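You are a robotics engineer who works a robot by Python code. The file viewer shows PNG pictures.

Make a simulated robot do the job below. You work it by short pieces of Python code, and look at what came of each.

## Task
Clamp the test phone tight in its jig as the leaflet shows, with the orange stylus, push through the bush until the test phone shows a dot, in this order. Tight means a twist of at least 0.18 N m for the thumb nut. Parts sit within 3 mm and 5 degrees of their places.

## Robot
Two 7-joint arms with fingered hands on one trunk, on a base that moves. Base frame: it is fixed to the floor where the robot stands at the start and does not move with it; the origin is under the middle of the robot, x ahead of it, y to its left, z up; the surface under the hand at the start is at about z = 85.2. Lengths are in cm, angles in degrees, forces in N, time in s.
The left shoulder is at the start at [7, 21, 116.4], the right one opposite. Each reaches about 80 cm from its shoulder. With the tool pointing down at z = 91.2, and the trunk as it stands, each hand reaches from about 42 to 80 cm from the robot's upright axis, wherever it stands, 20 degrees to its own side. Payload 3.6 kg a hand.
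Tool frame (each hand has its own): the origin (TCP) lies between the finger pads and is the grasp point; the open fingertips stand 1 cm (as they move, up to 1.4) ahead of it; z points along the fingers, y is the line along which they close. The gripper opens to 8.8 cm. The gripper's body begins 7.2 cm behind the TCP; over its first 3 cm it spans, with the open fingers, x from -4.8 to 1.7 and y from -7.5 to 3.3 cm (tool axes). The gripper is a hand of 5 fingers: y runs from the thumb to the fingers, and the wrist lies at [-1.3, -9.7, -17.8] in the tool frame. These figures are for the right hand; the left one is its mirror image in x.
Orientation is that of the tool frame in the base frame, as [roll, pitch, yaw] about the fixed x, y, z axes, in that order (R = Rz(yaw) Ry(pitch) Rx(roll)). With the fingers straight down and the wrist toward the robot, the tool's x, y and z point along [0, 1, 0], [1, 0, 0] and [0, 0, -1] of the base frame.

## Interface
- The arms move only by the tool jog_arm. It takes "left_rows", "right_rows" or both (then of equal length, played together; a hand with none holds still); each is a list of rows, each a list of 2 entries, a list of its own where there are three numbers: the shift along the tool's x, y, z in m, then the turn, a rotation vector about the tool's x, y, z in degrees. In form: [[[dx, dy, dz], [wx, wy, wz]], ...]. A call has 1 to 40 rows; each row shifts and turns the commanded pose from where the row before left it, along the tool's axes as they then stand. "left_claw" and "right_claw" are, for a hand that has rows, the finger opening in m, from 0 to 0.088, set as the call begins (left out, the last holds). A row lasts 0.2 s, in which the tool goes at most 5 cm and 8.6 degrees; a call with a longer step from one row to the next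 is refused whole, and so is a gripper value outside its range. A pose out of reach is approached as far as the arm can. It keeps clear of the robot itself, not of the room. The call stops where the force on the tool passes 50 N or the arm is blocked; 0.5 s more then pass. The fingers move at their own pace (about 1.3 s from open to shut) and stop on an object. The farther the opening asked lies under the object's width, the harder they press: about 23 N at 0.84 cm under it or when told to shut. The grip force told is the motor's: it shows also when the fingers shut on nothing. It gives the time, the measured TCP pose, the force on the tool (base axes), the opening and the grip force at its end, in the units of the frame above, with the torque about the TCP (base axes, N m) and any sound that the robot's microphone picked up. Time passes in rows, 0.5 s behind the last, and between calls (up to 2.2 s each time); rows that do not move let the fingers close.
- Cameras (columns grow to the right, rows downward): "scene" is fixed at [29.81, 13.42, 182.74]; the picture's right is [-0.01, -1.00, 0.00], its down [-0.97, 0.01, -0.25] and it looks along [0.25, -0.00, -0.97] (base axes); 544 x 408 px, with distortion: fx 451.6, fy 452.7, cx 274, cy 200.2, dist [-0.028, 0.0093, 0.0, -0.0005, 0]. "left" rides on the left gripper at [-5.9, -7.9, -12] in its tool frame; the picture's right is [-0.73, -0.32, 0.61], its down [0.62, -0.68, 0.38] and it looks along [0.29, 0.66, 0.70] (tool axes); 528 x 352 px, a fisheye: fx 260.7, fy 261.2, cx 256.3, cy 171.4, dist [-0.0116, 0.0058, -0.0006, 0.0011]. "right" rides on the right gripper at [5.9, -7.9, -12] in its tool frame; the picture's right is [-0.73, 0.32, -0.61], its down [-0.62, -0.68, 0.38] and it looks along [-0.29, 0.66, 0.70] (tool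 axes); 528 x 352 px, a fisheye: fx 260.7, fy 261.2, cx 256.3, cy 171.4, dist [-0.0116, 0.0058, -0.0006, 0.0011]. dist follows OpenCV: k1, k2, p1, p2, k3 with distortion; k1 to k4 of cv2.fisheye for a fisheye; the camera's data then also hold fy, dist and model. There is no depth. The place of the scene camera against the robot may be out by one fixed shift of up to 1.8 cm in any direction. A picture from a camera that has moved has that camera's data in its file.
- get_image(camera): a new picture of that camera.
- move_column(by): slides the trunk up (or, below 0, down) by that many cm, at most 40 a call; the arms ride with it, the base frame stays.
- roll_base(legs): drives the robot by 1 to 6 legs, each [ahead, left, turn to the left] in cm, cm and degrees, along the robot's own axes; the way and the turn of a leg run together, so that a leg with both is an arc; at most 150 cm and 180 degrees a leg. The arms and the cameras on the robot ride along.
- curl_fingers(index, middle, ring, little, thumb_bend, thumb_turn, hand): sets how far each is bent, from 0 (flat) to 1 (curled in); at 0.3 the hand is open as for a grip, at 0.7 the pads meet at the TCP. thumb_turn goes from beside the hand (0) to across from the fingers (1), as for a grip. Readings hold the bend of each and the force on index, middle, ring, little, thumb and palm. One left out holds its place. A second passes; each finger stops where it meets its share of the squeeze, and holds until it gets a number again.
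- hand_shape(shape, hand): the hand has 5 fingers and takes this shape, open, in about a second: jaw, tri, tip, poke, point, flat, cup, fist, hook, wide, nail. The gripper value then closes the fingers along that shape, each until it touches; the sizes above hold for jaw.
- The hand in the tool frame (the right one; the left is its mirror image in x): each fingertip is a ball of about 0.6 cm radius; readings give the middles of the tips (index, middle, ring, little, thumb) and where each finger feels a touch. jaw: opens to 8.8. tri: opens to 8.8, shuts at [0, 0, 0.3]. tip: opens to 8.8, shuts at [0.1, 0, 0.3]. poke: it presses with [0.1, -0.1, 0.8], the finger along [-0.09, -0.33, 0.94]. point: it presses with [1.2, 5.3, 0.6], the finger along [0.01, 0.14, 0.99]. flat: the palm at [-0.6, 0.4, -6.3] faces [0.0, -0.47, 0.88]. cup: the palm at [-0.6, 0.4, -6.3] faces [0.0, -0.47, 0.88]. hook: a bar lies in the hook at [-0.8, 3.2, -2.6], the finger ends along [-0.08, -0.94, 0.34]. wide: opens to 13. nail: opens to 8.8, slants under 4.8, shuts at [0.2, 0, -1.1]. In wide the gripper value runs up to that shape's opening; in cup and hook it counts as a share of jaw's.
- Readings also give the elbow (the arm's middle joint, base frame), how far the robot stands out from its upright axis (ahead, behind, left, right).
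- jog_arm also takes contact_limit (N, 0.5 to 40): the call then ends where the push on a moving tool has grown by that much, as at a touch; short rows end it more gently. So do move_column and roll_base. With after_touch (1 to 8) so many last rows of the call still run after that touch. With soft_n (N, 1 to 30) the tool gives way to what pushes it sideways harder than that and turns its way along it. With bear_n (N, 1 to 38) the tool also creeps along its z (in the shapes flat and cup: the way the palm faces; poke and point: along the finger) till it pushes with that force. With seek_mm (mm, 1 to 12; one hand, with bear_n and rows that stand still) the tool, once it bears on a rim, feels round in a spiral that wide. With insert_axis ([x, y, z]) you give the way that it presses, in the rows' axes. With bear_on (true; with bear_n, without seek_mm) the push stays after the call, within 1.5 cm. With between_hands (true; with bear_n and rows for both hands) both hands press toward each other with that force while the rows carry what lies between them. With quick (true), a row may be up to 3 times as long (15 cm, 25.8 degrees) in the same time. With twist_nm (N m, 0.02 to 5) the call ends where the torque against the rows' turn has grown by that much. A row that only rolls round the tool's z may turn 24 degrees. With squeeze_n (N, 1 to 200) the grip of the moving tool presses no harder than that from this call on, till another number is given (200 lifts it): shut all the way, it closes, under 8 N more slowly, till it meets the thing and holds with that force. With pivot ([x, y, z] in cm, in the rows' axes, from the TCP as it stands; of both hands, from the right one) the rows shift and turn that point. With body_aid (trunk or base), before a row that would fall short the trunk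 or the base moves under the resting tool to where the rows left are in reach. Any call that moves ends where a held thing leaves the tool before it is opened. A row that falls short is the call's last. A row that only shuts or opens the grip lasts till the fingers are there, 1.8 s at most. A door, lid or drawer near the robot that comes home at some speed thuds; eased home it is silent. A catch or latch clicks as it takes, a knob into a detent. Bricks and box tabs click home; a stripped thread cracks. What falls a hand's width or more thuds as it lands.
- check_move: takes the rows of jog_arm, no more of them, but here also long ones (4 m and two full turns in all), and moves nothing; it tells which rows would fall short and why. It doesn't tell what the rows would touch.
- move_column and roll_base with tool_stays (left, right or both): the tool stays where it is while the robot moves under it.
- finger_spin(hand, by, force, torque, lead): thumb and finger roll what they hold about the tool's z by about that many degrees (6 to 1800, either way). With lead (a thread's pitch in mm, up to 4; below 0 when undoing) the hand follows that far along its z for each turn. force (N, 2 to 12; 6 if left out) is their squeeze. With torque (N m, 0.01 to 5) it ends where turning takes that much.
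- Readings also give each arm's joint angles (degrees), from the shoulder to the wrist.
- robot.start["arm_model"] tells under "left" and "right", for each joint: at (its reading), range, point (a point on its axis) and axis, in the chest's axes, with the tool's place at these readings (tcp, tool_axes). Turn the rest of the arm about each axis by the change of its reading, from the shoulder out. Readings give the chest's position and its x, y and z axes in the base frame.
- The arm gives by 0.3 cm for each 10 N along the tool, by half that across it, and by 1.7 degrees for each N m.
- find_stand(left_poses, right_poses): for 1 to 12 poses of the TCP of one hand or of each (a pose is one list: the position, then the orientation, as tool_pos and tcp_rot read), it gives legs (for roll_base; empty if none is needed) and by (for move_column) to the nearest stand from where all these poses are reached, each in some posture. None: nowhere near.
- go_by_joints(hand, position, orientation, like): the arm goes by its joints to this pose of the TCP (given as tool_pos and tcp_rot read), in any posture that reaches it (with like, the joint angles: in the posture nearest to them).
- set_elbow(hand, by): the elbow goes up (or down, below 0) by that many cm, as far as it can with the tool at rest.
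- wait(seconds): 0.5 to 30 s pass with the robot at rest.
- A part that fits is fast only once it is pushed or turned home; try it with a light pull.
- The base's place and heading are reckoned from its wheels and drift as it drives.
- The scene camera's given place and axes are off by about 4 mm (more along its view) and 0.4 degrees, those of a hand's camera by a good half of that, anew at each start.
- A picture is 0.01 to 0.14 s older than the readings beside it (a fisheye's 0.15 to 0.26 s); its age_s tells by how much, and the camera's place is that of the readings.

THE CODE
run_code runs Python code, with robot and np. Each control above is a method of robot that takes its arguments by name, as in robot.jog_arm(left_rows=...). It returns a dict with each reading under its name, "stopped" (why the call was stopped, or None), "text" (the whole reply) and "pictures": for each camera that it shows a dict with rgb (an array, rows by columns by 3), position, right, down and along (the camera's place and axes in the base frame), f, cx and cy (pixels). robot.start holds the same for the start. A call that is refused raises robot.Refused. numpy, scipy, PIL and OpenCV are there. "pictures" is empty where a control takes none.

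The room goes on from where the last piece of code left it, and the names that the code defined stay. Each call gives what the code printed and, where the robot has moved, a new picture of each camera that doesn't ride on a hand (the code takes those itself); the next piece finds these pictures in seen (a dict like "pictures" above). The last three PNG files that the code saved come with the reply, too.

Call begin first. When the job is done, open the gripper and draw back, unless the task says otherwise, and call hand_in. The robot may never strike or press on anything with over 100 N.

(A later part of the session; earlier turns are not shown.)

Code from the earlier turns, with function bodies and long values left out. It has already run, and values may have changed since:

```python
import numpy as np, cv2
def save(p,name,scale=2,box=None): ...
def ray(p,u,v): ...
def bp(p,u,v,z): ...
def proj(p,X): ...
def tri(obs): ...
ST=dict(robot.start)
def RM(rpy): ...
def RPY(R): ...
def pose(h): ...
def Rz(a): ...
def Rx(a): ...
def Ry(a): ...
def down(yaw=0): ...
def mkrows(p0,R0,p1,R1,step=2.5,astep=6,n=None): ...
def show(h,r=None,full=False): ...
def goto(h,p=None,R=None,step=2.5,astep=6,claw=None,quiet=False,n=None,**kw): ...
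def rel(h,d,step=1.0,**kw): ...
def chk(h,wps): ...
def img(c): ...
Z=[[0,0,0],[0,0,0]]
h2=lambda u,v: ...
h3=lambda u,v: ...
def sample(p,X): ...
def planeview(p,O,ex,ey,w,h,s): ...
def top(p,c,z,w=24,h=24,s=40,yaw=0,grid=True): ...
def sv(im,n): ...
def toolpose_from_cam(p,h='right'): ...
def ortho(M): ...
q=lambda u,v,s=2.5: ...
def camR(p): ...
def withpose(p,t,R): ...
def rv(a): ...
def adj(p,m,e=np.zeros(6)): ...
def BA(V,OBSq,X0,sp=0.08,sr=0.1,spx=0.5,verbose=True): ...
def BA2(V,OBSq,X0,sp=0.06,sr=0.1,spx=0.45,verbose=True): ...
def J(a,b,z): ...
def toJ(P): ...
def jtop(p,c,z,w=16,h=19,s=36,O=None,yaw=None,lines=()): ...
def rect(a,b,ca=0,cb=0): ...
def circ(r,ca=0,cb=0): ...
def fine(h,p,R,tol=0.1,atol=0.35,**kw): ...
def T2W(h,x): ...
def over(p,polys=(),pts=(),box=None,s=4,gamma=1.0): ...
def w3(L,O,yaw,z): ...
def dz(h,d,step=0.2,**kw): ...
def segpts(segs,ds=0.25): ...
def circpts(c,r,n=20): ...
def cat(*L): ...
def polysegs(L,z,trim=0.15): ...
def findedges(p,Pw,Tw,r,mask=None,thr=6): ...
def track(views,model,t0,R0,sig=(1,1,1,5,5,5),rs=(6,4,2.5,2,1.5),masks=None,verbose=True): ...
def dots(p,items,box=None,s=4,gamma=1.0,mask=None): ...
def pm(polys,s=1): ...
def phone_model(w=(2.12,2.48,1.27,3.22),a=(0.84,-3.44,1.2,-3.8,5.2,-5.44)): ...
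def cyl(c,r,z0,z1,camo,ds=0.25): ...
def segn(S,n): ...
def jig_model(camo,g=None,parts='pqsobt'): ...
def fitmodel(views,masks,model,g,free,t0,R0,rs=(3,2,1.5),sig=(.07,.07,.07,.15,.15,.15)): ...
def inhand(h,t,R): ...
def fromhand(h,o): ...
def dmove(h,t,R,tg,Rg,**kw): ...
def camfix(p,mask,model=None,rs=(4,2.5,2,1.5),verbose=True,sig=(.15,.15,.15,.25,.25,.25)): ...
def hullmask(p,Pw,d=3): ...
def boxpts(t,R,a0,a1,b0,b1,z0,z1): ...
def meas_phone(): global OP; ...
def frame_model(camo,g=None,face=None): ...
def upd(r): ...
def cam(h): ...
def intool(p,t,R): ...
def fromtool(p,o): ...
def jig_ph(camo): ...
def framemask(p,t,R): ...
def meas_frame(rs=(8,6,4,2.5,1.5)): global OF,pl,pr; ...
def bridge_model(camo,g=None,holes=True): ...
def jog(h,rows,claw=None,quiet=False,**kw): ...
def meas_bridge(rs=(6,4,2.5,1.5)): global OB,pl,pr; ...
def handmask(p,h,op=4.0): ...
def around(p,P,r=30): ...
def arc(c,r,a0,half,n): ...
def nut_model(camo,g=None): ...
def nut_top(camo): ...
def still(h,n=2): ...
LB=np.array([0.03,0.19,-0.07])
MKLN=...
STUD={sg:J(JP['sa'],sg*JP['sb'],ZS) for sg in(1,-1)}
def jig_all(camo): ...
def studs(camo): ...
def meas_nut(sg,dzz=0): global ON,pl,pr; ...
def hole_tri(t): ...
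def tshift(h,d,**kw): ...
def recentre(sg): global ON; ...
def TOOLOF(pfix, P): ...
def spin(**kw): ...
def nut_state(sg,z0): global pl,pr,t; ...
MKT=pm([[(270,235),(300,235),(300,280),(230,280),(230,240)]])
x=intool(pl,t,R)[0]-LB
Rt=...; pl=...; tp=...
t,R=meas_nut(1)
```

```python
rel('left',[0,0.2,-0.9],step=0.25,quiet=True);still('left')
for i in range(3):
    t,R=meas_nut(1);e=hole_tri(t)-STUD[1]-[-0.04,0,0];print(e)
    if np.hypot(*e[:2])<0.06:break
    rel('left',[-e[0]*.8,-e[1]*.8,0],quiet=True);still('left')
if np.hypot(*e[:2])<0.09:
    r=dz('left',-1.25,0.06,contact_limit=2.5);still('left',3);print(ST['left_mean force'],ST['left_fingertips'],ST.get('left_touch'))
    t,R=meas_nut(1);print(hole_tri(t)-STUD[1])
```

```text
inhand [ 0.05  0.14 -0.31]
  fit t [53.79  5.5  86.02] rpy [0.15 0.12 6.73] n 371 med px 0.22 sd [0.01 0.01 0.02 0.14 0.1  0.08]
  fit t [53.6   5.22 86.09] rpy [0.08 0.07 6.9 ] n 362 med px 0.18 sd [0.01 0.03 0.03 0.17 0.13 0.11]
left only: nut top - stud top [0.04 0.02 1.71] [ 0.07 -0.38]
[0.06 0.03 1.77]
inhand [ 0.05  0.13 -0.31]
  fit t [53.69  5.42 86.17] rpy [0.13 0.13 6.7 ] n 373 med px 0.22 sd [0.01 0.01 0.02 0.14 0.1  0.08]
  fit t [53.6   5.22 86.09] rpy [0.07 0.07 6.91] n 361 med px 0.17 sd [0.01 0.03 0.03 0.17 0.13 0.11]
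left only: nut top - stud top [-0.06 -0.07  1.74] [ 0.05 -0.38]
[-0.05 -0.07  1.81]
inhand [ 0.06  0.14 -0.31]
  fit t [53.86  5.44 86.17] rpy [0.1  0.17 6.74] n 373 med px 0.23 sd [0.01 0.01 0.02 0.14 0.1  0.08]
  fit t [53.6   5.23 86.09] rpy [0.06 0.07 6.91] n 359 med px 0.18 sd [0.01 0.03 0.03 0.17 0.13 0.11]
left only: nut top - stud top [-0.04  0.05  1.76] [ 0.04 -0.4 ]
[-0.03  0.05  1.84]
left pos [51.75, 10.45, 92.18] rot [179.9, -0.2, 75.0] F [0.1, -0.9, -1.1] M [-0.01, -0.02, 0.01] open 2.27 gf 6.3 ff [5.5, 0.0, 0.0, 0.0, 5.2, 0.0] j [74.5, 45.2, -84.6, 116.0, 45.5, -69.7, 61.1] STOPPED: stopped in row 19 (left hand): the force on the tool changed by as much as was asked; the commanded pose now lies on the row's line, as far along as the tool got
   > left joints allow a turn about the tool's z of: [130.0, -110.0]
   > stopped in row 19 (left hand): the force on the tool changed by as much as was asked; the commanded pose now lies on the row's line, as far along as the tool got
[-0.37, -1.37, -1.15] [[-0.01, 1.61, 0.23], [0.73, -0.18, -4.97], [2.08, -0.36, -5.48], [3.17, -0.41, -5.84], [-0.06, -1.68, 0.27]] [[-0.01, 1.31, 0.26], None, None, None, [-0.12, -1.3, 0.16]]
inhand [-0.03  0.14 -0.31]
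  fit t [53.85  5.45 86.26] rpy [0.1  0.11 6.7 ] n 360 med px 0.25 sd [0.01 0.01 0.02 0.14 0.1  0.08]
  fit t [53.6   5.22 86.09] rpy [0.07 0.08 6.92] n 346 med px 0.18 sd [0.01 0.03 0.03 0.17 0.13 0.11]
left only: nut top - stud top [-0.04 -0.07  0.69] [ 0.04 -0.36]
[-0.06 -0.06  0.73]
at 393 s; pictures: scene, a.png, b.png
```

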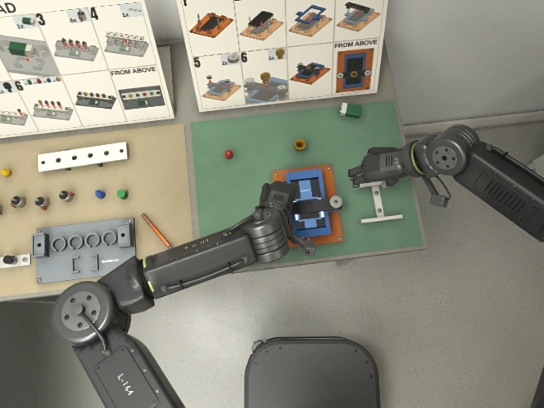

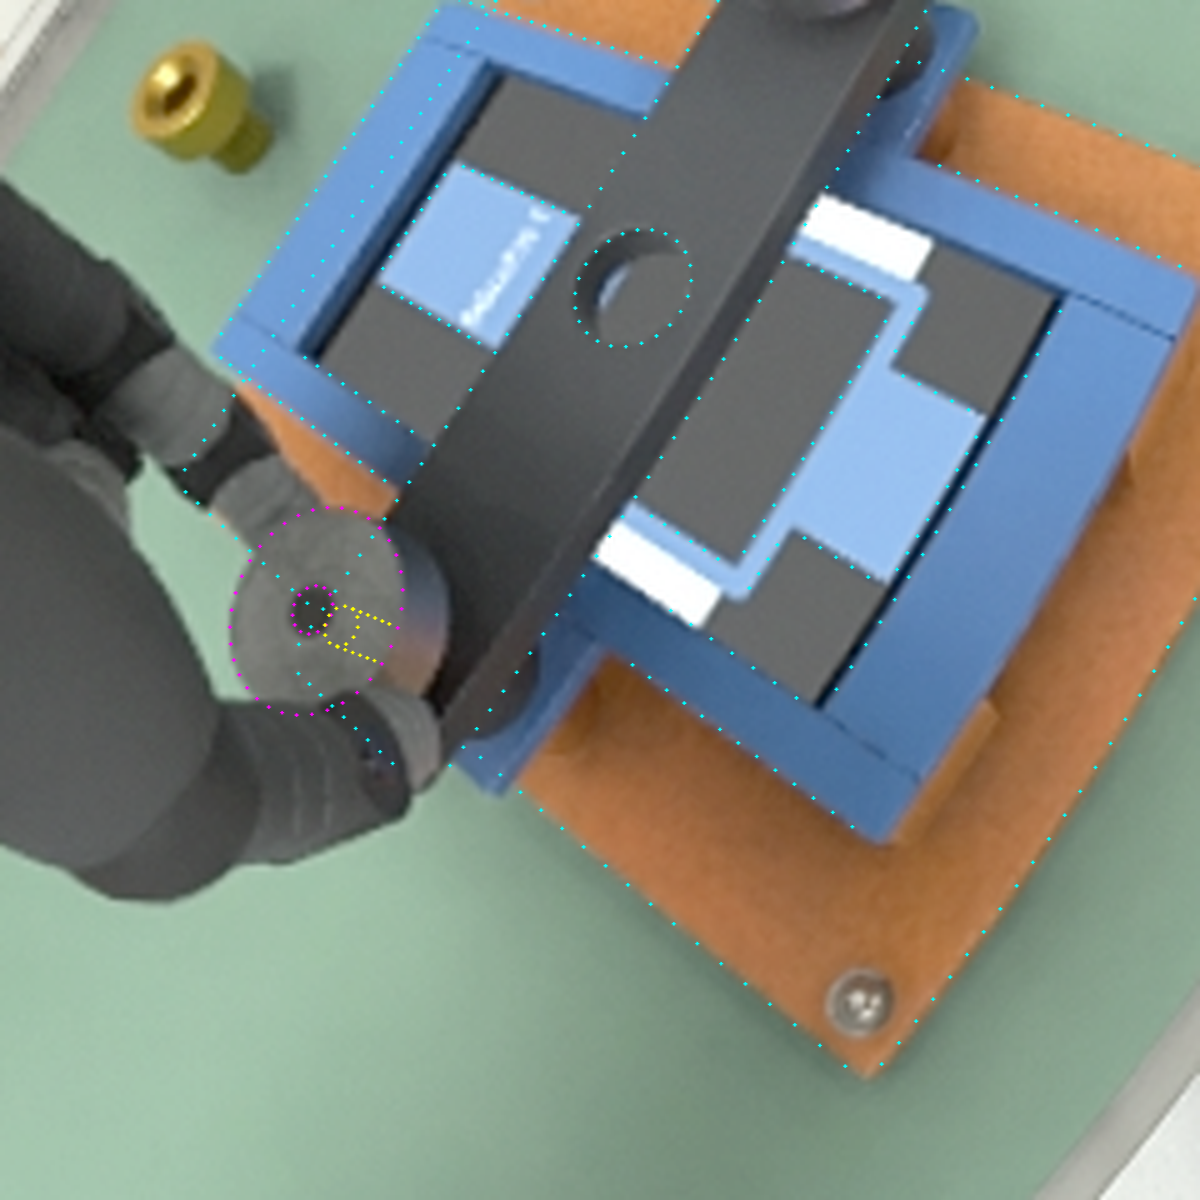

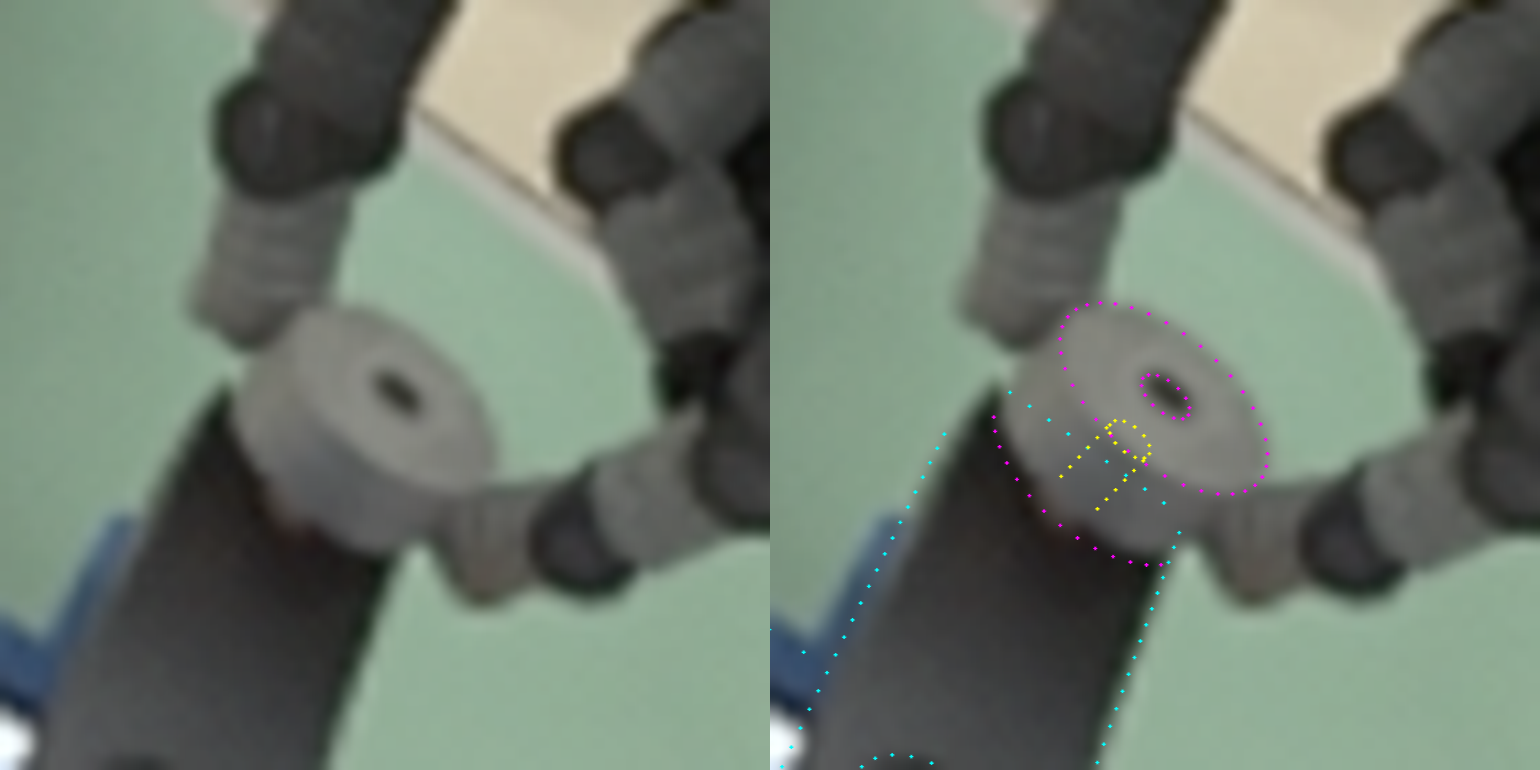

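```python
r=jog('left',[Z]*3,0.033,quiet=True)
z,x=nut_state(1,0.72)
tshift('left',[x[0]*.7,x[1]*.7,x[2]+0.27],quiet=True)
r=spin(by=720,force=6,torque=0.08,lead=1.2)
still('left');z,x=nut_state(1,0.5)
if not r['stopped']:
    tshift('left',[x[0]*.7,x[1]*.7,x[2]+0.25],quiet=True)
    r=spin(by=720,force=6,torque=0.08,lead=1.2)
    still('left');z,x=nut_state(1,0.32)
```

```text
nut top - stud top: left [ 0.   -0.02  0.61] both [-0.05 -0.06  0.73] in tool [-0.09 -0.05 -0.24]
left pos [51.79, 10.71, 91.87] rot [179.9, -0.2, 75.0] F [-0.7, 0.3, -0.2] M [-0.02, 0.02, -0.02] open 2.96 gf 0.1 ff [0.0, 0.0, 0.0, 0.1, 0.0, 0.0] j [74.2, 45.3, -84.7, 116.1, 45.2, -69.6, 61.2]
   > fingers rolled: 719.0
   > strokes: 20
time 437.6 {'stopped': None, 'fingers rolled': 719.0, 'strokes': 20}
nut top - stud top: left [ 0.   -0.02  0.33] both [-0.05 -0.06  0.45] in tool [-0.08  0.01 -0.21]
left pos [51.71, 10.59, 91.97] rot [-179.4, -0.1, 44.3] F [0.4, 0.5, 0.0] M [0.02, 0.0, 0.0] open 2.59 gf 0.1 ff [0.0, 0.1, 0.0, 0.0, 0.0, 0.0] j [75.6, 48.4, -84.7, 109.2, 68.0, -52.9, 18.6] STOPPED: the twist at the wrist rose to the torque asked for
   > fingers rolled: 550.0
   > strokes: 17
   > stopped: the twist at the wrist rose to the torque asked for
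time 487.3 {'stopped': 'the twist at the wrist rose to the torque asked for', 'fingers rolled': 550.0, 'strokes': 17}
nut top - stud top: left [-0.01 -0.02  0.28] both [-0.02 -0.02  0.33] in tool [ 0.01 -0.08  0.03]
at 488 s; pictures: scene, a.png
```

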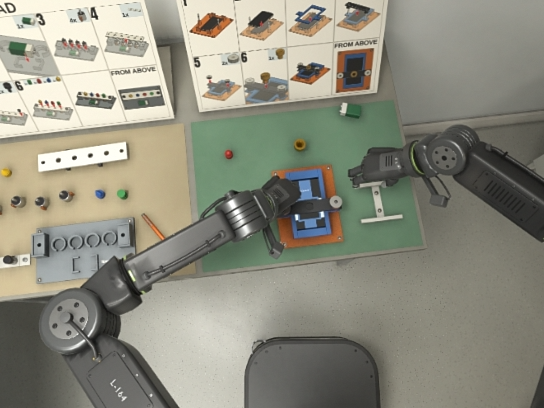

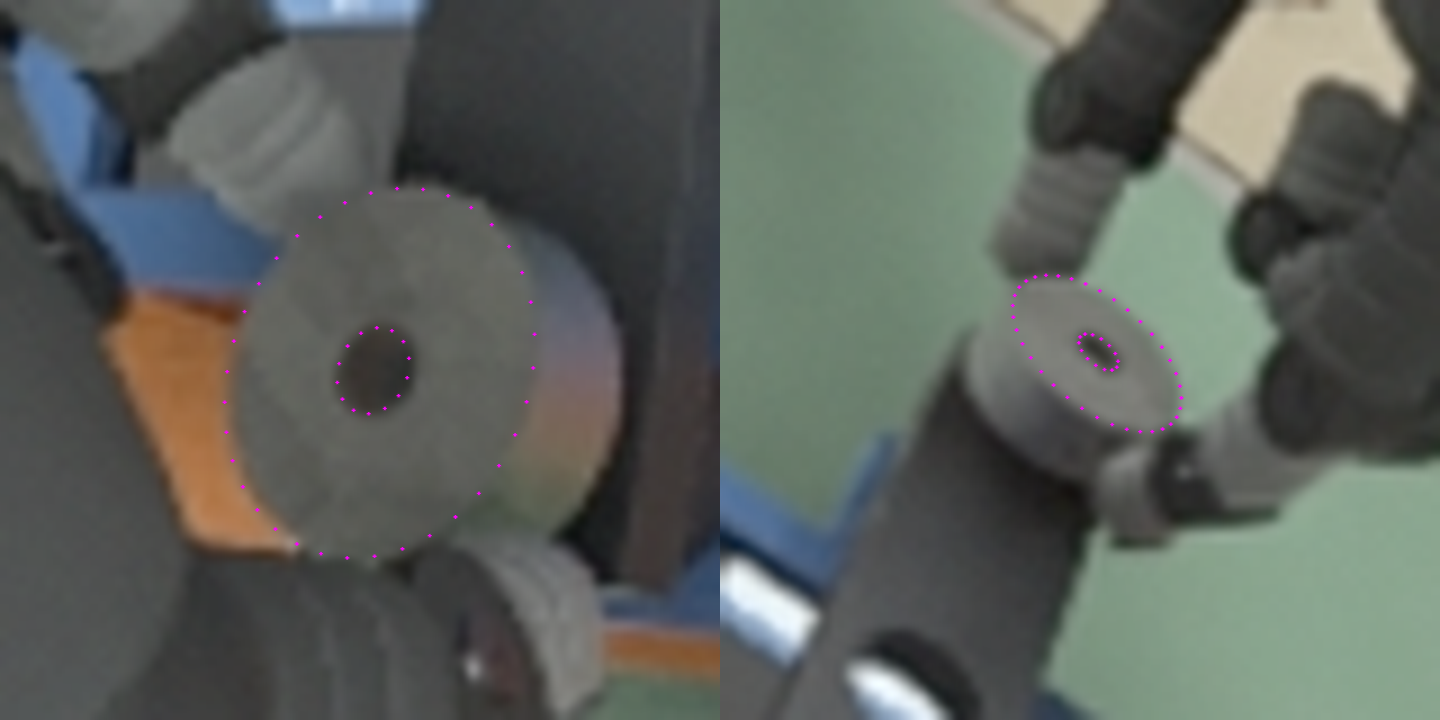

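```python
r=jog('left',[Z]*3,0.035,quiet=True)
p0,R0_=pose('left');goto('left',p0,down(-10),quiet=True);still('left')
z,x=nut_state(1,0.33)
tshift('left',[x[0]*.8,x[1]*.8,x[2]+0.22],quiet=True);still('left')
z,x=nut_state(1,0.33)
def meanM(n=6):
    M=[];F=[]
    for i in range(n):
        upd(robot.wait(seconds=0.5));M.append(ST['left_moment']);F.append(ST['left_mean force'])
    return np.mean(M,0),np.mean(F,0)
M0,F0=meanM();print('free',M0.round(3),F0)
r=jog('left',[Z]*2,0.0,squeeze_n=22);r=jog('left',[Z]*2);print(ST['left_fingertips'],ST.get('left_touch'))
M1,F1=meanM(4);print('gripped',M1.round(3),F1)
```

```text
nut top - stud top: left [ 0.   -0.01  0.27] both [-0.03 -0.05  0.35] in tool [ 0.06 -0.1   0.02]
nut top - stud top: left [ 0.   -0.01  0.25] both [-0.03 -0.04  0.34] in tool [-0.02  0.02 -0.24]
free [ 0.01 -0.01  0.01] [-0.1  -0.13 -0.06]
left pos [51.89, 10.63, 91.76] rot [-179.9, 0.0, 80.0] F [1.3, 1.0, 0.4] M [0.01, -0.03, 0.01] open 1.7 gf 10.4 ff [12.7, 0.0, 0.0, 0.0, 11.7, 0.0] j [73.5, 44.1, -84.6, 116.1, 42.9, -73.1, 66.8]
   > left joints allow a turn about the tool's z of: [130.0, -110.0]
left pos [51.9, 10.67, 91.77] rot [-179.9, 0.0, 80.1] F [0.6, 2.2, 0.6] M [0.0, 0.01, 0.01] open 1.8 gf 14.8 ff [11.8, 0.0, 0.0, 0.0, 10.5, 0.0] j [73.6, 44.1, -84.6, 116.1, 43.0, -73.1, 66.8]
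   > left joints allow a turn about the tool's z of: [130.0, -110.0]
[[-0.13, 1.48, 0.37], [0.66, -0.23, -4.98], [2.08, -0.42, -5.5], [3.11, -0.49, -5.96], [-0.02, -1.73, 0.22]] [[-0.11, 1.23, 0.47], None, None, None, [-0.08, -1.32, 0.19]]
gripped [ 0.01 -0.04 -0.04] [ 1.26  2.73 -0.02]
at 500 s; pictures: scene, a.png
```

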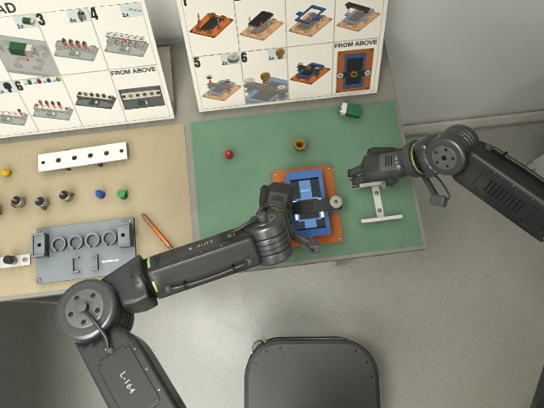

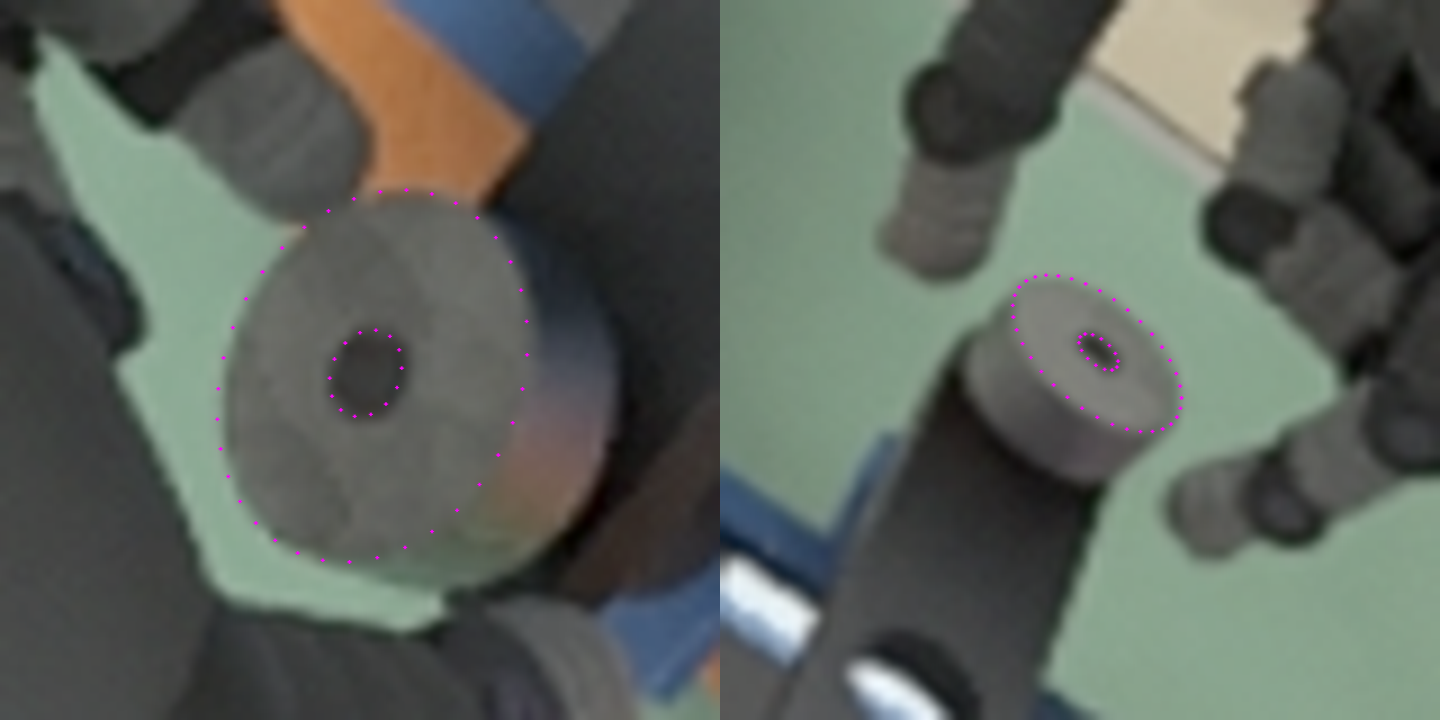

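```python
def twist_steps(n,step=6,goal=0.24):
    for i in range(n):
        r=jog('left',[[[0,0,0],[0,0,step/3]]]*3,quiet=True,twist_nm=0.25)
        m=ST['left_moment'][2];M,F=meanM(2)
        print(i,'yaw',ST['left_tcp_rot'][2],'Mz %.3f then %.3f'%(m,M[2]),'F',F,'ff',ST['left_finger forces'][0],ST['left_finger forces'][4],'tips',ST['left_fingertips'][0],ST['left_fingertips'][4],r['stopped'])
        if M[2]>goal or r['stopped'] or min(ST['left_finger forces'][0],ST['left_finger forces'][4])<3:break
twist_steps(8)
sv(over(cam('left'),box=(220,160,320,290),s=8,gamma=.7),'a.png')
```

```text
0 yaw 74.5 Mz 0.040 then 0.060 F [ 2.55  4.57 -0.01] ff 22.5 20.1 tips [-0.04, 1.44, 0.29] [-0.03, -1.58, 0.24] None
1 yaw 68.4 Mz 0.130 then 0.150 F [2.47 5.09 0.04] ff 23.6 20.5 tips [-0.01, 1.47, 0.33] [-0.16, -1.55, 0.16] None
2 yaw 62.6 Mz 0.190 then 0.170 F [5.79 5.08 0.15] ff 25.0 19.4 tips [0.04, 1.6, 0.37] [0.02, -1.56, 0.17] None
3 yaw 56.4 Mz 0.180 then 0.190 F [ 3.87  4.41 -0.1 ] ff 23.8 20.0 tips [-0.03, 1.5, 0.47] [0.02, -1.56, 0.17] None
4 yaw 50.6 Mz 0.200 then 0.190 F [ 5.34  3.79 -0.08] ff 23.9 19.1 tips [-0.03, 1.5, 0.47] [-0.08, -1.51, 0.19] None
5 yaw 44.6 Mz 0.230 then 0.230 F [6.12 4.5  0.72] ff 24.6 20.2 tips [-0.03, 1.5, 0.47] [-0.08, -1.51, 0.19] None
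6 yaw 38.7 Mz 0.230 then 0.205 F [8.32 4.29 0.25] ff 25.5 20.1 tips [-0.03, 1.5, 0.47] [-0.04, -1.46, 0.2] None
7 yaw 32.7 Mz 0.240 then 0.230 F [8.66 2.75 0.98] ff 25.9 19.8 tips [-0.03, 1.5, 0.47] [-0.04, -1.46, 0.2] None
at 517 s; pictures: scene, a.png
```

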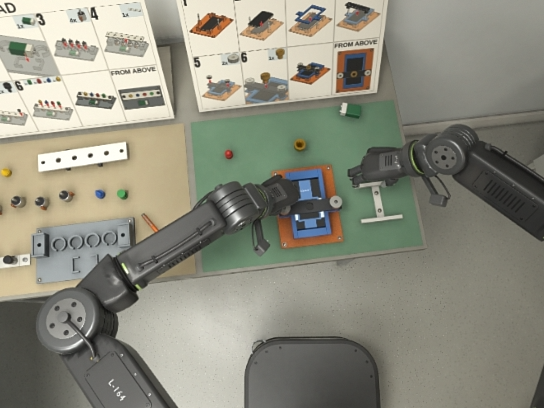

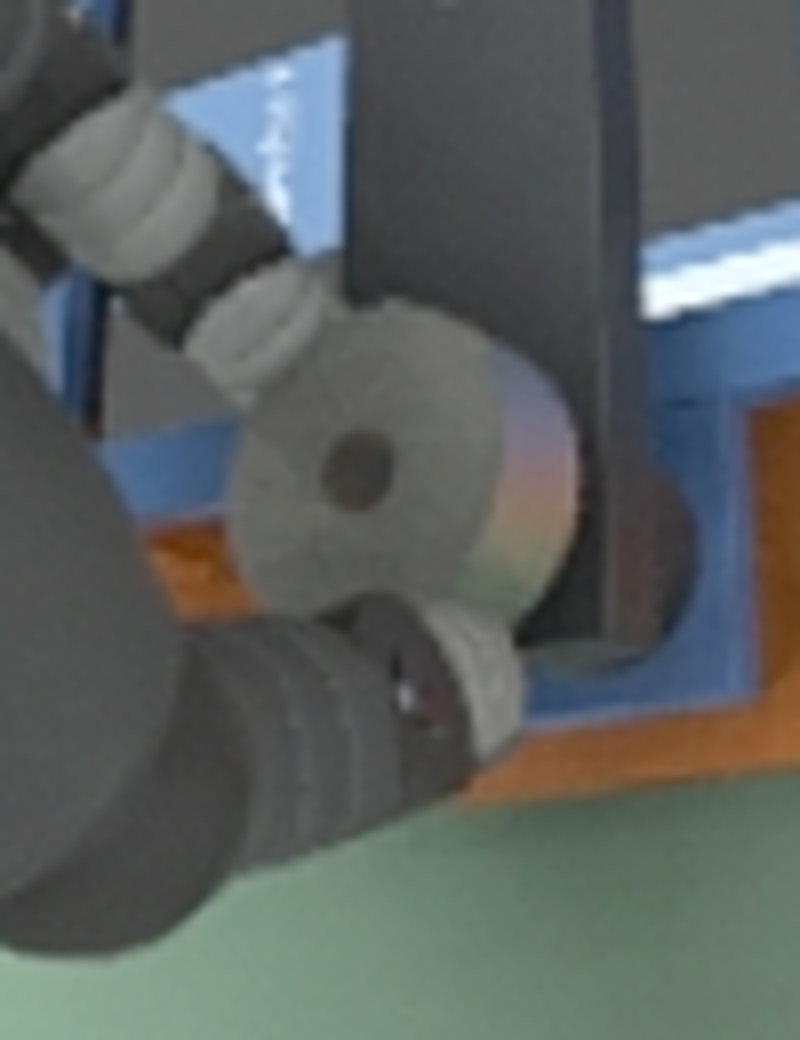

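```python
def regrip(sg,yaw):
    r=jog('left',[Z]*3,0.035,quiet=True);still('left')
    p0,R0_=pose('left');goto('left',p0,down(yaw),quiet=True);still('left')
    for i in range(3):
        z,x=nut_state(sg,0.33)
        if np.hypot(x[0],x[1])<0.07 and abs(x[2]+0.22)<0.1:break
        tshift('left',[x[0]*.8,x[1]*.8,(x[2]+0.22)*.8],quiet=True);still('left')
    r=jog('left',[Z]*2,0.0,squeeze_n=22,quiet=True);r=jog('left',[Z]*4)
def unload():
    M,F=meanM(1);F=np.array([F[0],F[1],0])
    if np.linalg.norm(F)>2.5: rel('left',F*0.018,quiet=True)
def twist_steps(n,step=6,goal=0.27):
    for i in range(n):
        r=jog('left',[[[0,0,0],[0,0,step/3]]]*3,quiet=True,twist_nm=0.3)
        m=ST['left_moment'][2];M,F=meanM(3)
        print(i,'yaw',ST['left_tcp_rot'][2],'Mz %.3f then %.3f'%(m,M[2]),'F',F,'ff',ST['left_finger forces'][0],ST['left_finger forces'][4],r['stopped'])
        if M[2]>goal or r['stopped'] or min(ST['left_finger forces'][0],ST['left_finger forces'][4])<3:break
        F[2]=0
        if np.linalg.norm(F)>2.5: rel('left',F*0.015,quiet=True)
regrip(1,-10)
twist_steps(8)
M,F=meanM(6);print(M.round(3),F)
```

```text
nut top - stud top: left [ 0.   -0.01  0.23] both [-0.03 -0.03  0.33] in tool [ 0.03  0.1  -0.23]
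nut top - stud top: left [ 0.   -0.01  0.24] both [-0.03 -0.05  0.35] in tool [-0.06 -0.14 -0.27]
nut top - stud top: left [ 0.   -0.01  0.24] both [-0.03 -0.03  0.33] in tool [ 0.08  0.04 -0.3 ]
left pos [51.71, 10.65, 91.69] rot [-179.4, -0.1, 78.9] F [0.6, -0.8, -0.4] M [0.01, -0.04, 0.1] open 1.69 gf 22.4 ff [21.7, 0.1, 0.1, 0.0, 21.3, 0.0] j [74.1, 44.0, -84.7, 115.7, 44.3, -72.5, 65.4]
   > left joints allow a turn about the tool's z of: [130.0, -110.0]
0 yaw 73.2 Mz 0.090 then 0.147 F [-0.11 -0.4  -2.18] ff 22.1 22.6 None
1 yaw 67.0 Mz 0.150 then 0.137 F [-2.83 -4.55  0.12] ff 19.6 23.0 None
2 yaw 61.1 Mz 0.120 then 0.173 F [ 0.73 -2.32 -1.18] ff 22.5 20.5 None
3 yaw 55.0 Mz 0.140 then 0.173 F [-0.38 -0.43 -0.23] ff 21.0 21.0 None
4 yaw 49.1 Mz 0.240 then 0.207 F [2.5  0.93 0.11] ff 23.1 21.8 None
5 yaw 43.3 Mz 0.220 then 0.247 F [ 1.81 -1.27 -0.02] ff 24.4 21.8 None
6 yaw 37.2 Mz 0.240 then 0.277 F [ 1.2  -1.25  0.02] ff 22.8 21.1 None
[-0.   -0.01  0.21] [ 1.06 -1.45  0.08]
at 551 s; pictures: scene, a.png
```

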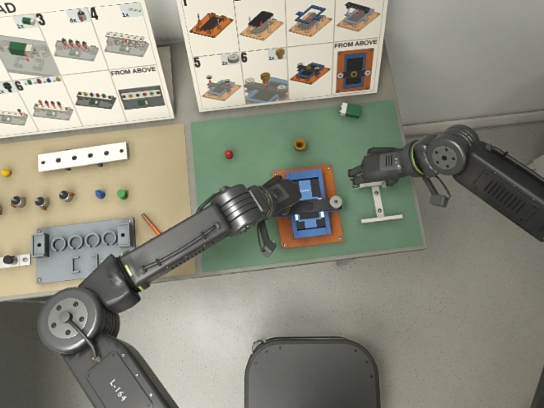

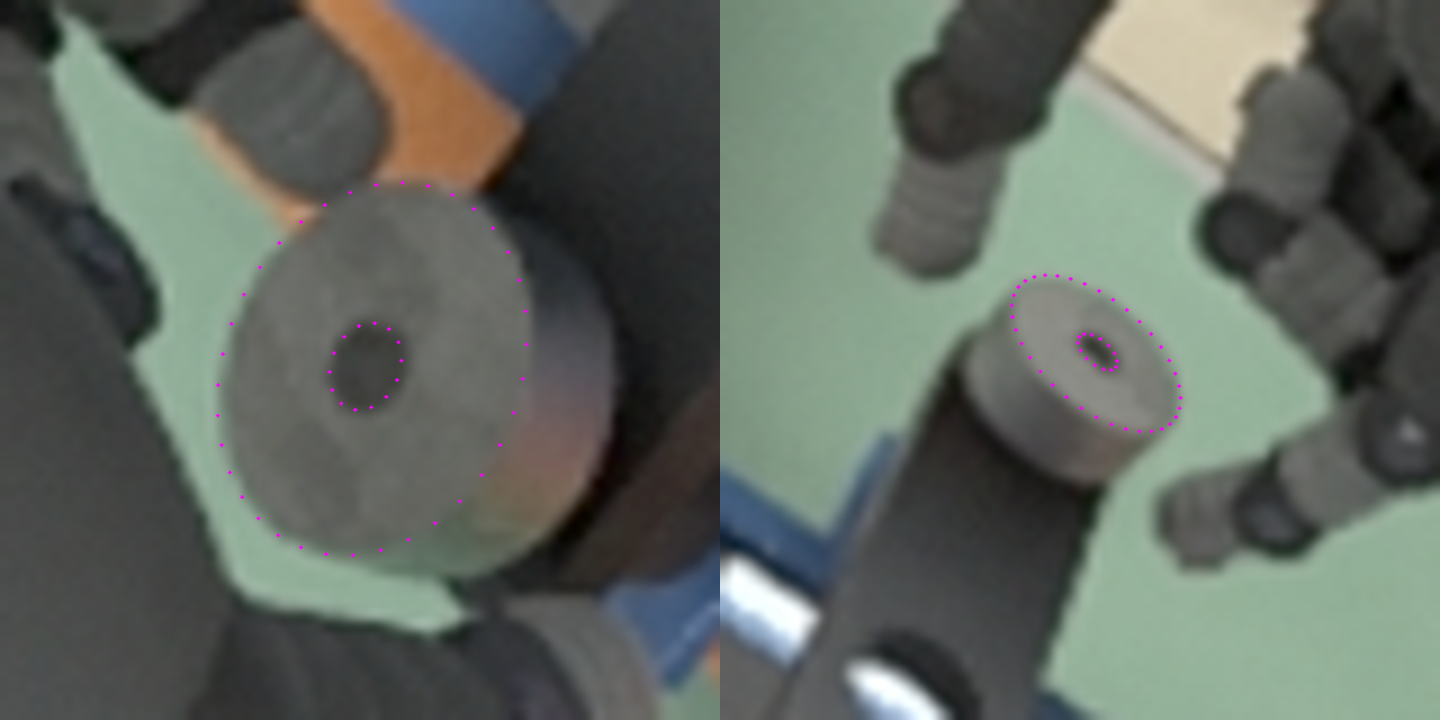

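```python
def avgcam(h,n=6):
    ps=[cam(h) for i in range(n)];p=dict(ps[-1]);p['rgb']=np.mean([x['rgb'] for x in ps],0).round().astype(np.uint8);return p
def stretch(im,lo=1,hi=99):
    a,b=np.percentile(im,[lo,hi]);return (np.clip((im.astype(float)-a)/(b-a),0,1)*255).astype(np.uint8)
ims=[];imr=[]
for i in range(3):
    ims.append(stretch(over(avgcam('left'),box=(240,190,300,250),s=10),1,90));p=avgcam('right');imr.append(stretch(over(p,box=around(p,STUD[1],20),s=15),1,90))
    if i<2:
        r=jog('left',[[[0,0,0],[0,0,2]]]*5,quiet=True,twist_nm=0.3);M,F=meanM(5);print(ST['left_tcp_rot'],M.round(3),F,ST['left_finger forces'],ST.get('left_touch'))
sv(np.vstack([np.hstack(ims),np.hstack(imr)]),'a.png')
```

```text
[-179.6, 0.6, 27.2] [-0.01 -0.03  0.29] [ 2.35 -0.98 -0.13] [25.0, 0.1, 0.0, 0.0, 22.7, 0.1] [[0.02, 1.29, 0.27], None, None, None, [-0.08, -1.28, 0.21]]
left pos [52.36, 9.92, 91.75] rot [-179.9, 0.4, 17.4] F [9.8, -10.4, 0.0] M [-0.02, -0.04, 0.04] open 1.04 gf 22.5 ff [20.6, 0.0, 0.0, 0.0, 0.0, 0.1] j [76.1, 45.3, -84.1, 97.6, 95.3, -53.0, -26.1] STOPPED: stopped in row 5 (left hand): the held thing left the tool; the commanded pose is now the measured one
   > left joints allow a turn about the tool's z of: [70.0, -170.0]
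   > stopped in row 5 (left hand): the held thing left the tool; the commanded pose is now the measured one
[179.9, 0.3, 17.4] [-0.02 -0.02  0.05] [  8.97 -11.84  -1.2 ] [25.1, 0.1, 0.0, 0.0, 0.0, 0.0] [[-0.18, 0.59, -0.02], None, None, None, None]
at 560 s; pictures: scene, a.png
```

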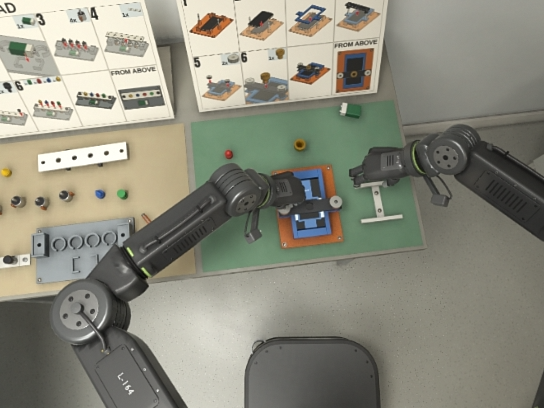

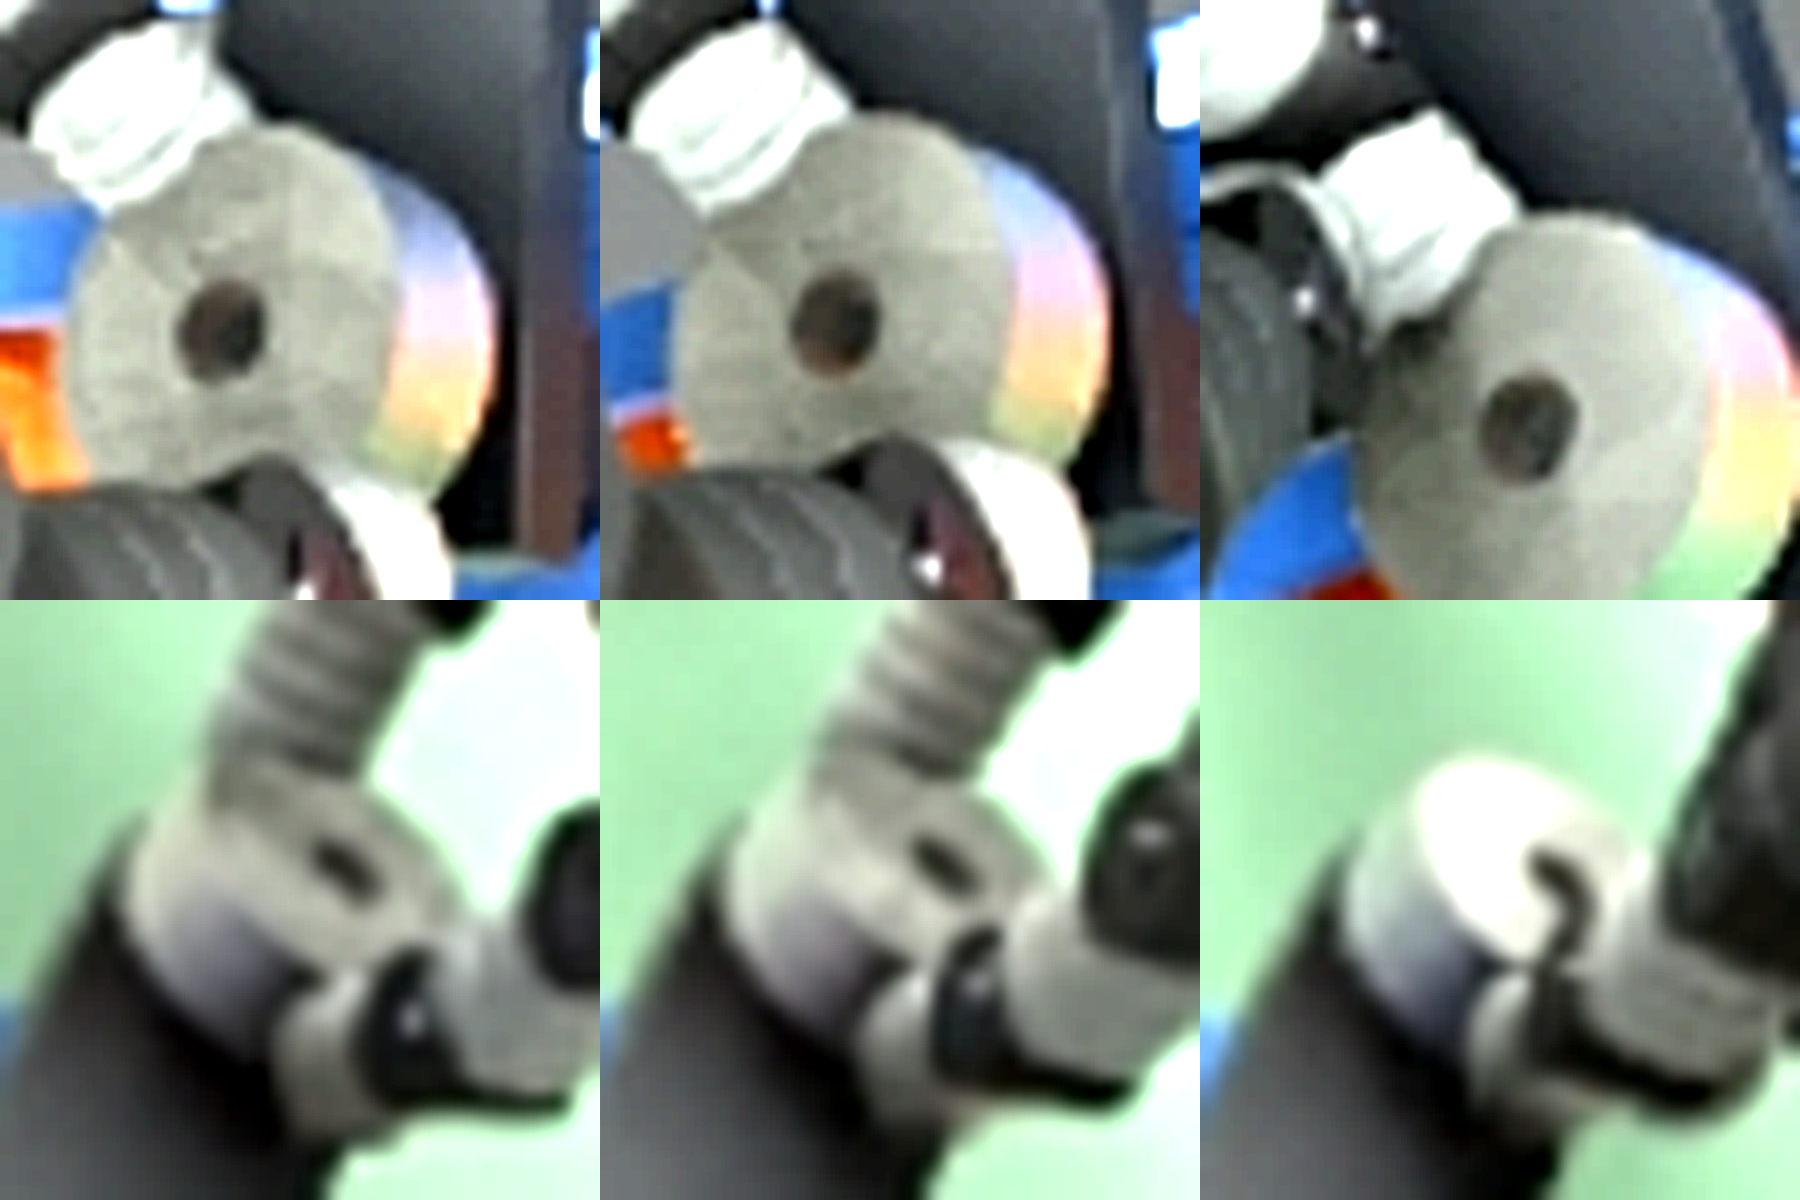

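```python
r=jog('left',[Z]*2,0.042);r=still('left')
goto('left',[STUD[1][0]+.1,STUD[1][1]+.1,pose('left')[0][2]+0.3],quiet=True,step=.3)
dz('left',3.5,0.5,quiet=True,contact_limit=5)
goto('left',STUD[1]+[0.1,0.15,3.5],down(0),quiet=True)
upd(robot.hand_shape(shape='tri',hand='left'))
jog('left',[Z]*3,0.038,quiet=True)
dz('left',-2,0.4,quiet=True);still('left')
z,x=nut_state(1,0.33)
tshift('left',[x[0],x[1],0],quiet=True)
dz('left',-(x[2]+0.2),0.15,contact_limit=3);still('left')
z,x=nut_state(1,0.33)
```

```text
left pos [52.15, 9.97, 91.77] rot [179.9, 0.3, 17.4] F [-0.3, -0.1, -1.0] M [0.02, 0.06, -0.01] open 4.31 gf 0.0 ff [0.0, 0.1, 0.1, 0.1, 0.0, 0.1] j [76.1, 45.2, -84.0, 97.3, 95.4, -53.1, -26.2]
   > left joints allow a turn about the tool's z of: [60.0, -170.0]
nut top - stud top: left [ 0.01 -0.02  0.25] both [-0.02 -0.04  0.33] in tool [-0.07 -0.25  1.16]
left pos [51.59, 10.55, 91.61] rot [-179.7, 0.0, 89.8] F [-0.3, 0.2, -0.6] M [-0.02, 0.0, -0.03] open 3.8 gf 0.1 ff [0.1, 0.0, 0.0, 0.0, 0.0, 0.1] j [89.6, 40.3, -104.8, 115.9, 44.9, -71.0, 87.3]
   > left joints allow a turn about the tool's z of: [140.0, -100.0]
nut top - stud top: left [ 0.   -0.01  0.22] both [-0.03 -0.04  0.34] in tool [-0.04  0.09 -0.36]
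at 576 s; pictures: scene, a.png
```

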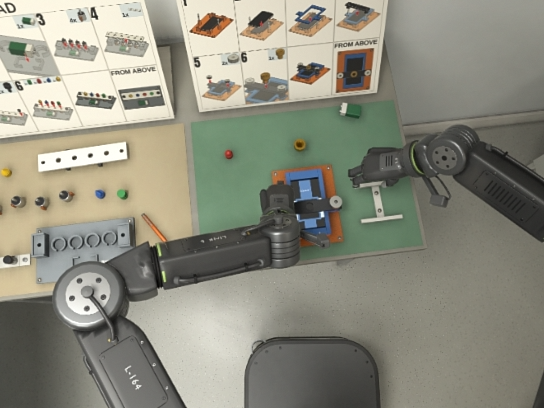

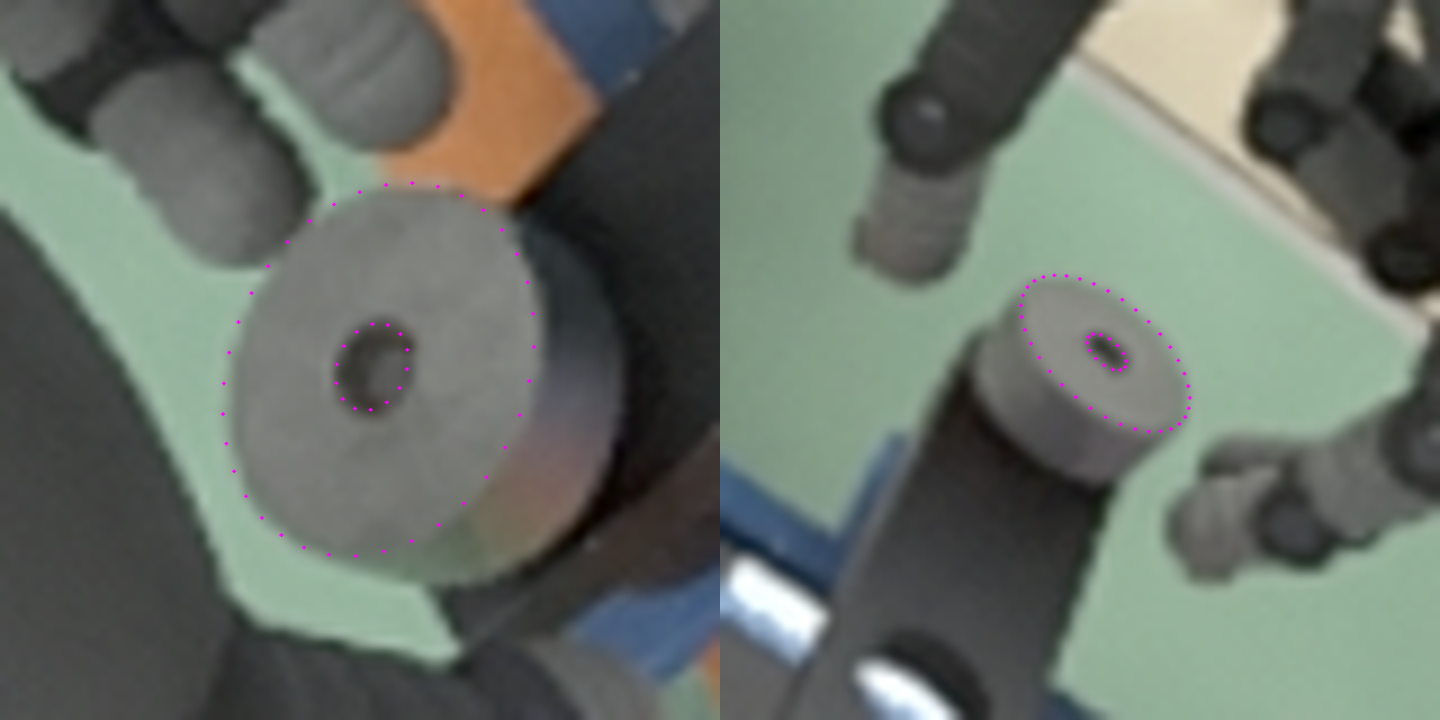

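```python
tshift('left',[0,0.05,-0.1],quiet=True)
r=jog('left',[Z]*2,0.0,squeeze_n=22,quiet=True);r=jog('left',[Z]*5);print(ST['left_fingertips'],ST.get('left_touch'))
def twist_steps(n,step=3,goal=0.29,nm=3):
    for i in range(n):
        r=jog('left',[[[0,0,0],[0,0,step/2]]]*2,quiet=True,twist_nm=0.3)
        m=ST['left_moment'][2];M,F=meanM(nm)
        print(i,'yaw',ST['left_tcp_rot'][2],'Mz %.3f then %.3f'%(m,M[2]),'F',F,'ff',ST['left_finger forces'],r['stopped'])
        if M[2]>goal or r['stopped'] or ST['left_finger forces'][4]<3:break
        F[2]=0
        if np.linalg.norm(F)>3: rel('left',F*0.012,quiet=True)
M,F=meanM(3);print(M.round(3),F)
twist_steps(8)
print(ST['left_fingertips'],ST.get('left_touch'))
```

```text
left pos [51.62, 10.62, 91.63] rot [-179.8, 0.0, 89.8] F [0.0, 0.3, -0.5] M [0.02, -0.06, 0.01] open 1.63 gf 22.3 ff [12.6, 12.6, 0.0, 0.0, 20.3, 0.1] j [89.7, 40.3, -104.7, 116.0, 44.9, -71.1, 87.3]
   > left joints allow a turn about the tool's z of: [140.0, -100.0]
[[-0.61, 1.49, 0.32], [0.67, 1.43, 0.28], [2.07, -0.4, -5.5], [3.08, -0.57, -5.83], [-0.02, -1.45, 0.14]] [[-0.5, 1.34, 0.36], [0.52, 1.2, 0.33], None, None, [0.01, -1.18, 0.15]]
[ 0.01 -0.04  0.01] [ 0.59 -0.07  0.12]
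0 yaw 87.1 Mz 0.010 then 0.023 F [ 2.39  0.23 -0.11] ff [12.5, 13.8, 0.1, 0.0, 20.1, 0.0] None
1 yaw 84.1 Mz 0.070 then 0.117 F [-0.49 -0.33 -0.03] ff [9.5, 10.8, 0.0, 0.0, 21.6, 0.1] None
2 yaw 81.2 Mz 0.210 then 0.180 F [-0.42 -0.    1.66] ff [12.2, 13.2, 0.0, 0.0, 22.6, 0.0] None
3 yaw 78.5 Mz 0.290 then 0.270 F [-0.17  0.63 -0.1 ] ff [11.1, 13.0, 0.0, 0.1, 22.7, 0.1] None
4 yaw 75.0 Mz 0.040 then 0.040 F [15.96  3.51  0.05] ff [13.2, 0.1, 0.0, 0.0, 17.8, 0.0] None
5 yaw 72.1 Mz 0.140 then 0.153 F [15.42  3.44  1.39] ff [13.3, 0.1, 0.0, 0.0, 0.0, 0.0] None
[[-1.06, 0.93, 0.41], [0.75, 0.61, 0.37], [2.07, -0.4, -5.5], [3.08, -0.57, -5.83], [0.84, 0.42, -0.32]] [[-0.9, 0.64, 0.39], None, None, None, None]
at 596 s; pictures: scene
```

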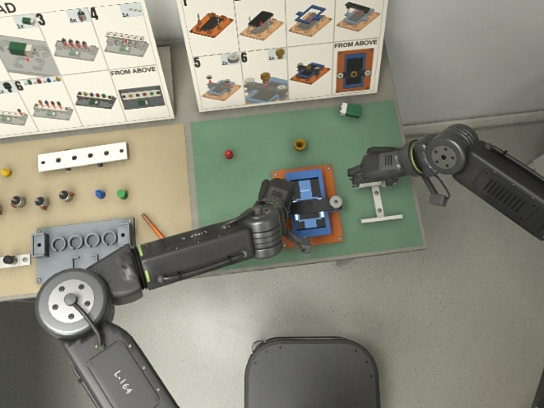

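```python
r=jog('left',[Z]*2,0.044);r=still('left')
goto('left',[STUD[1][0]+.0,STUD[1][1]+.1,pose('left')[0][2]+0.3],quiet=True,step=.3)
dz('left',4,0.5,quiet=True,contact_limit=5)
goto('right',[57,-15,94],down(85),quiet=True)
goto('left',STUD[-1]+[0.1,0.15,3.8],down(-10),quiet=True,claw=0.038,step=1.5)
def approach_nut(sg):
    fine('left',STUD[sg]+[0.05,0.1,1.8],pose('left')[1],step=.5);still('left')
    z,x=nut_state(sg,0.33)
    tshift('left',[x[0],x[1],0],quiet=True)
    dz('left',-(x[2]+0.15),0.15,contact_limit=3,quiet=True);still('left')
    for i in range(3):
        z,x=nut_state(sg,0.33)
        if np.hypot(x[0],x[1])<0.1 and abs(x[2]+0.25)<0.1:break
        tshift('left',[x[0]*.7,x[1]*.7,(x[2]+0.25)*.8],quiet=True);still('left')
approach_nut(-1)
```

```text
left pos [52.35, 10.88, 91.83] rot [179.7, -0.1, 72.1] F [0.0, -0.4, 0.7] M [-0.01, 0.01, 0.03] open 4.43 gf 0.0 ff [0.0, 0.0, 0.1, 0.0, 0.1, 0.0] j [91.2, 44.3, -106.3, 114.3, 48.7, -56.4, 67.9]
   > left joints allow a turn about the tool's z of: [120.0, -110.0]
left pos [52.81, -0.28, 93.49] rot [179.7, 0.0, 79.9] F [0.1, -0.1, -0.6] M [0.0, 0.02, 0.0] open 3.74 gf 0.1 ff [0.1, 0.0, 0.0, 0.1, 0.1, 0.0] j [92.4, 23.1, -103.1, 105.4, 50.6, -69.5, 83.5]
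   > left joints allow a turn about the tool's z of: [120.0, -90.0]
nut top - stud top: left [ 0.   -0.01  0.25] both [-0.04 -0.03  0.34] in tool [0.15 0.01 1.53]
nut top - stud top: left [-0.    0.    0.26] both [-0.05 -0.01  0.34] in tool [-0.12 -0.06 -0.17]
nut top - stud top: left [-0.    0.    0.26] both [-0.04  0.    0.34] in tool [ 0.02  0.08 -0.17]
at 615 s; pictures: scene, a.png
```

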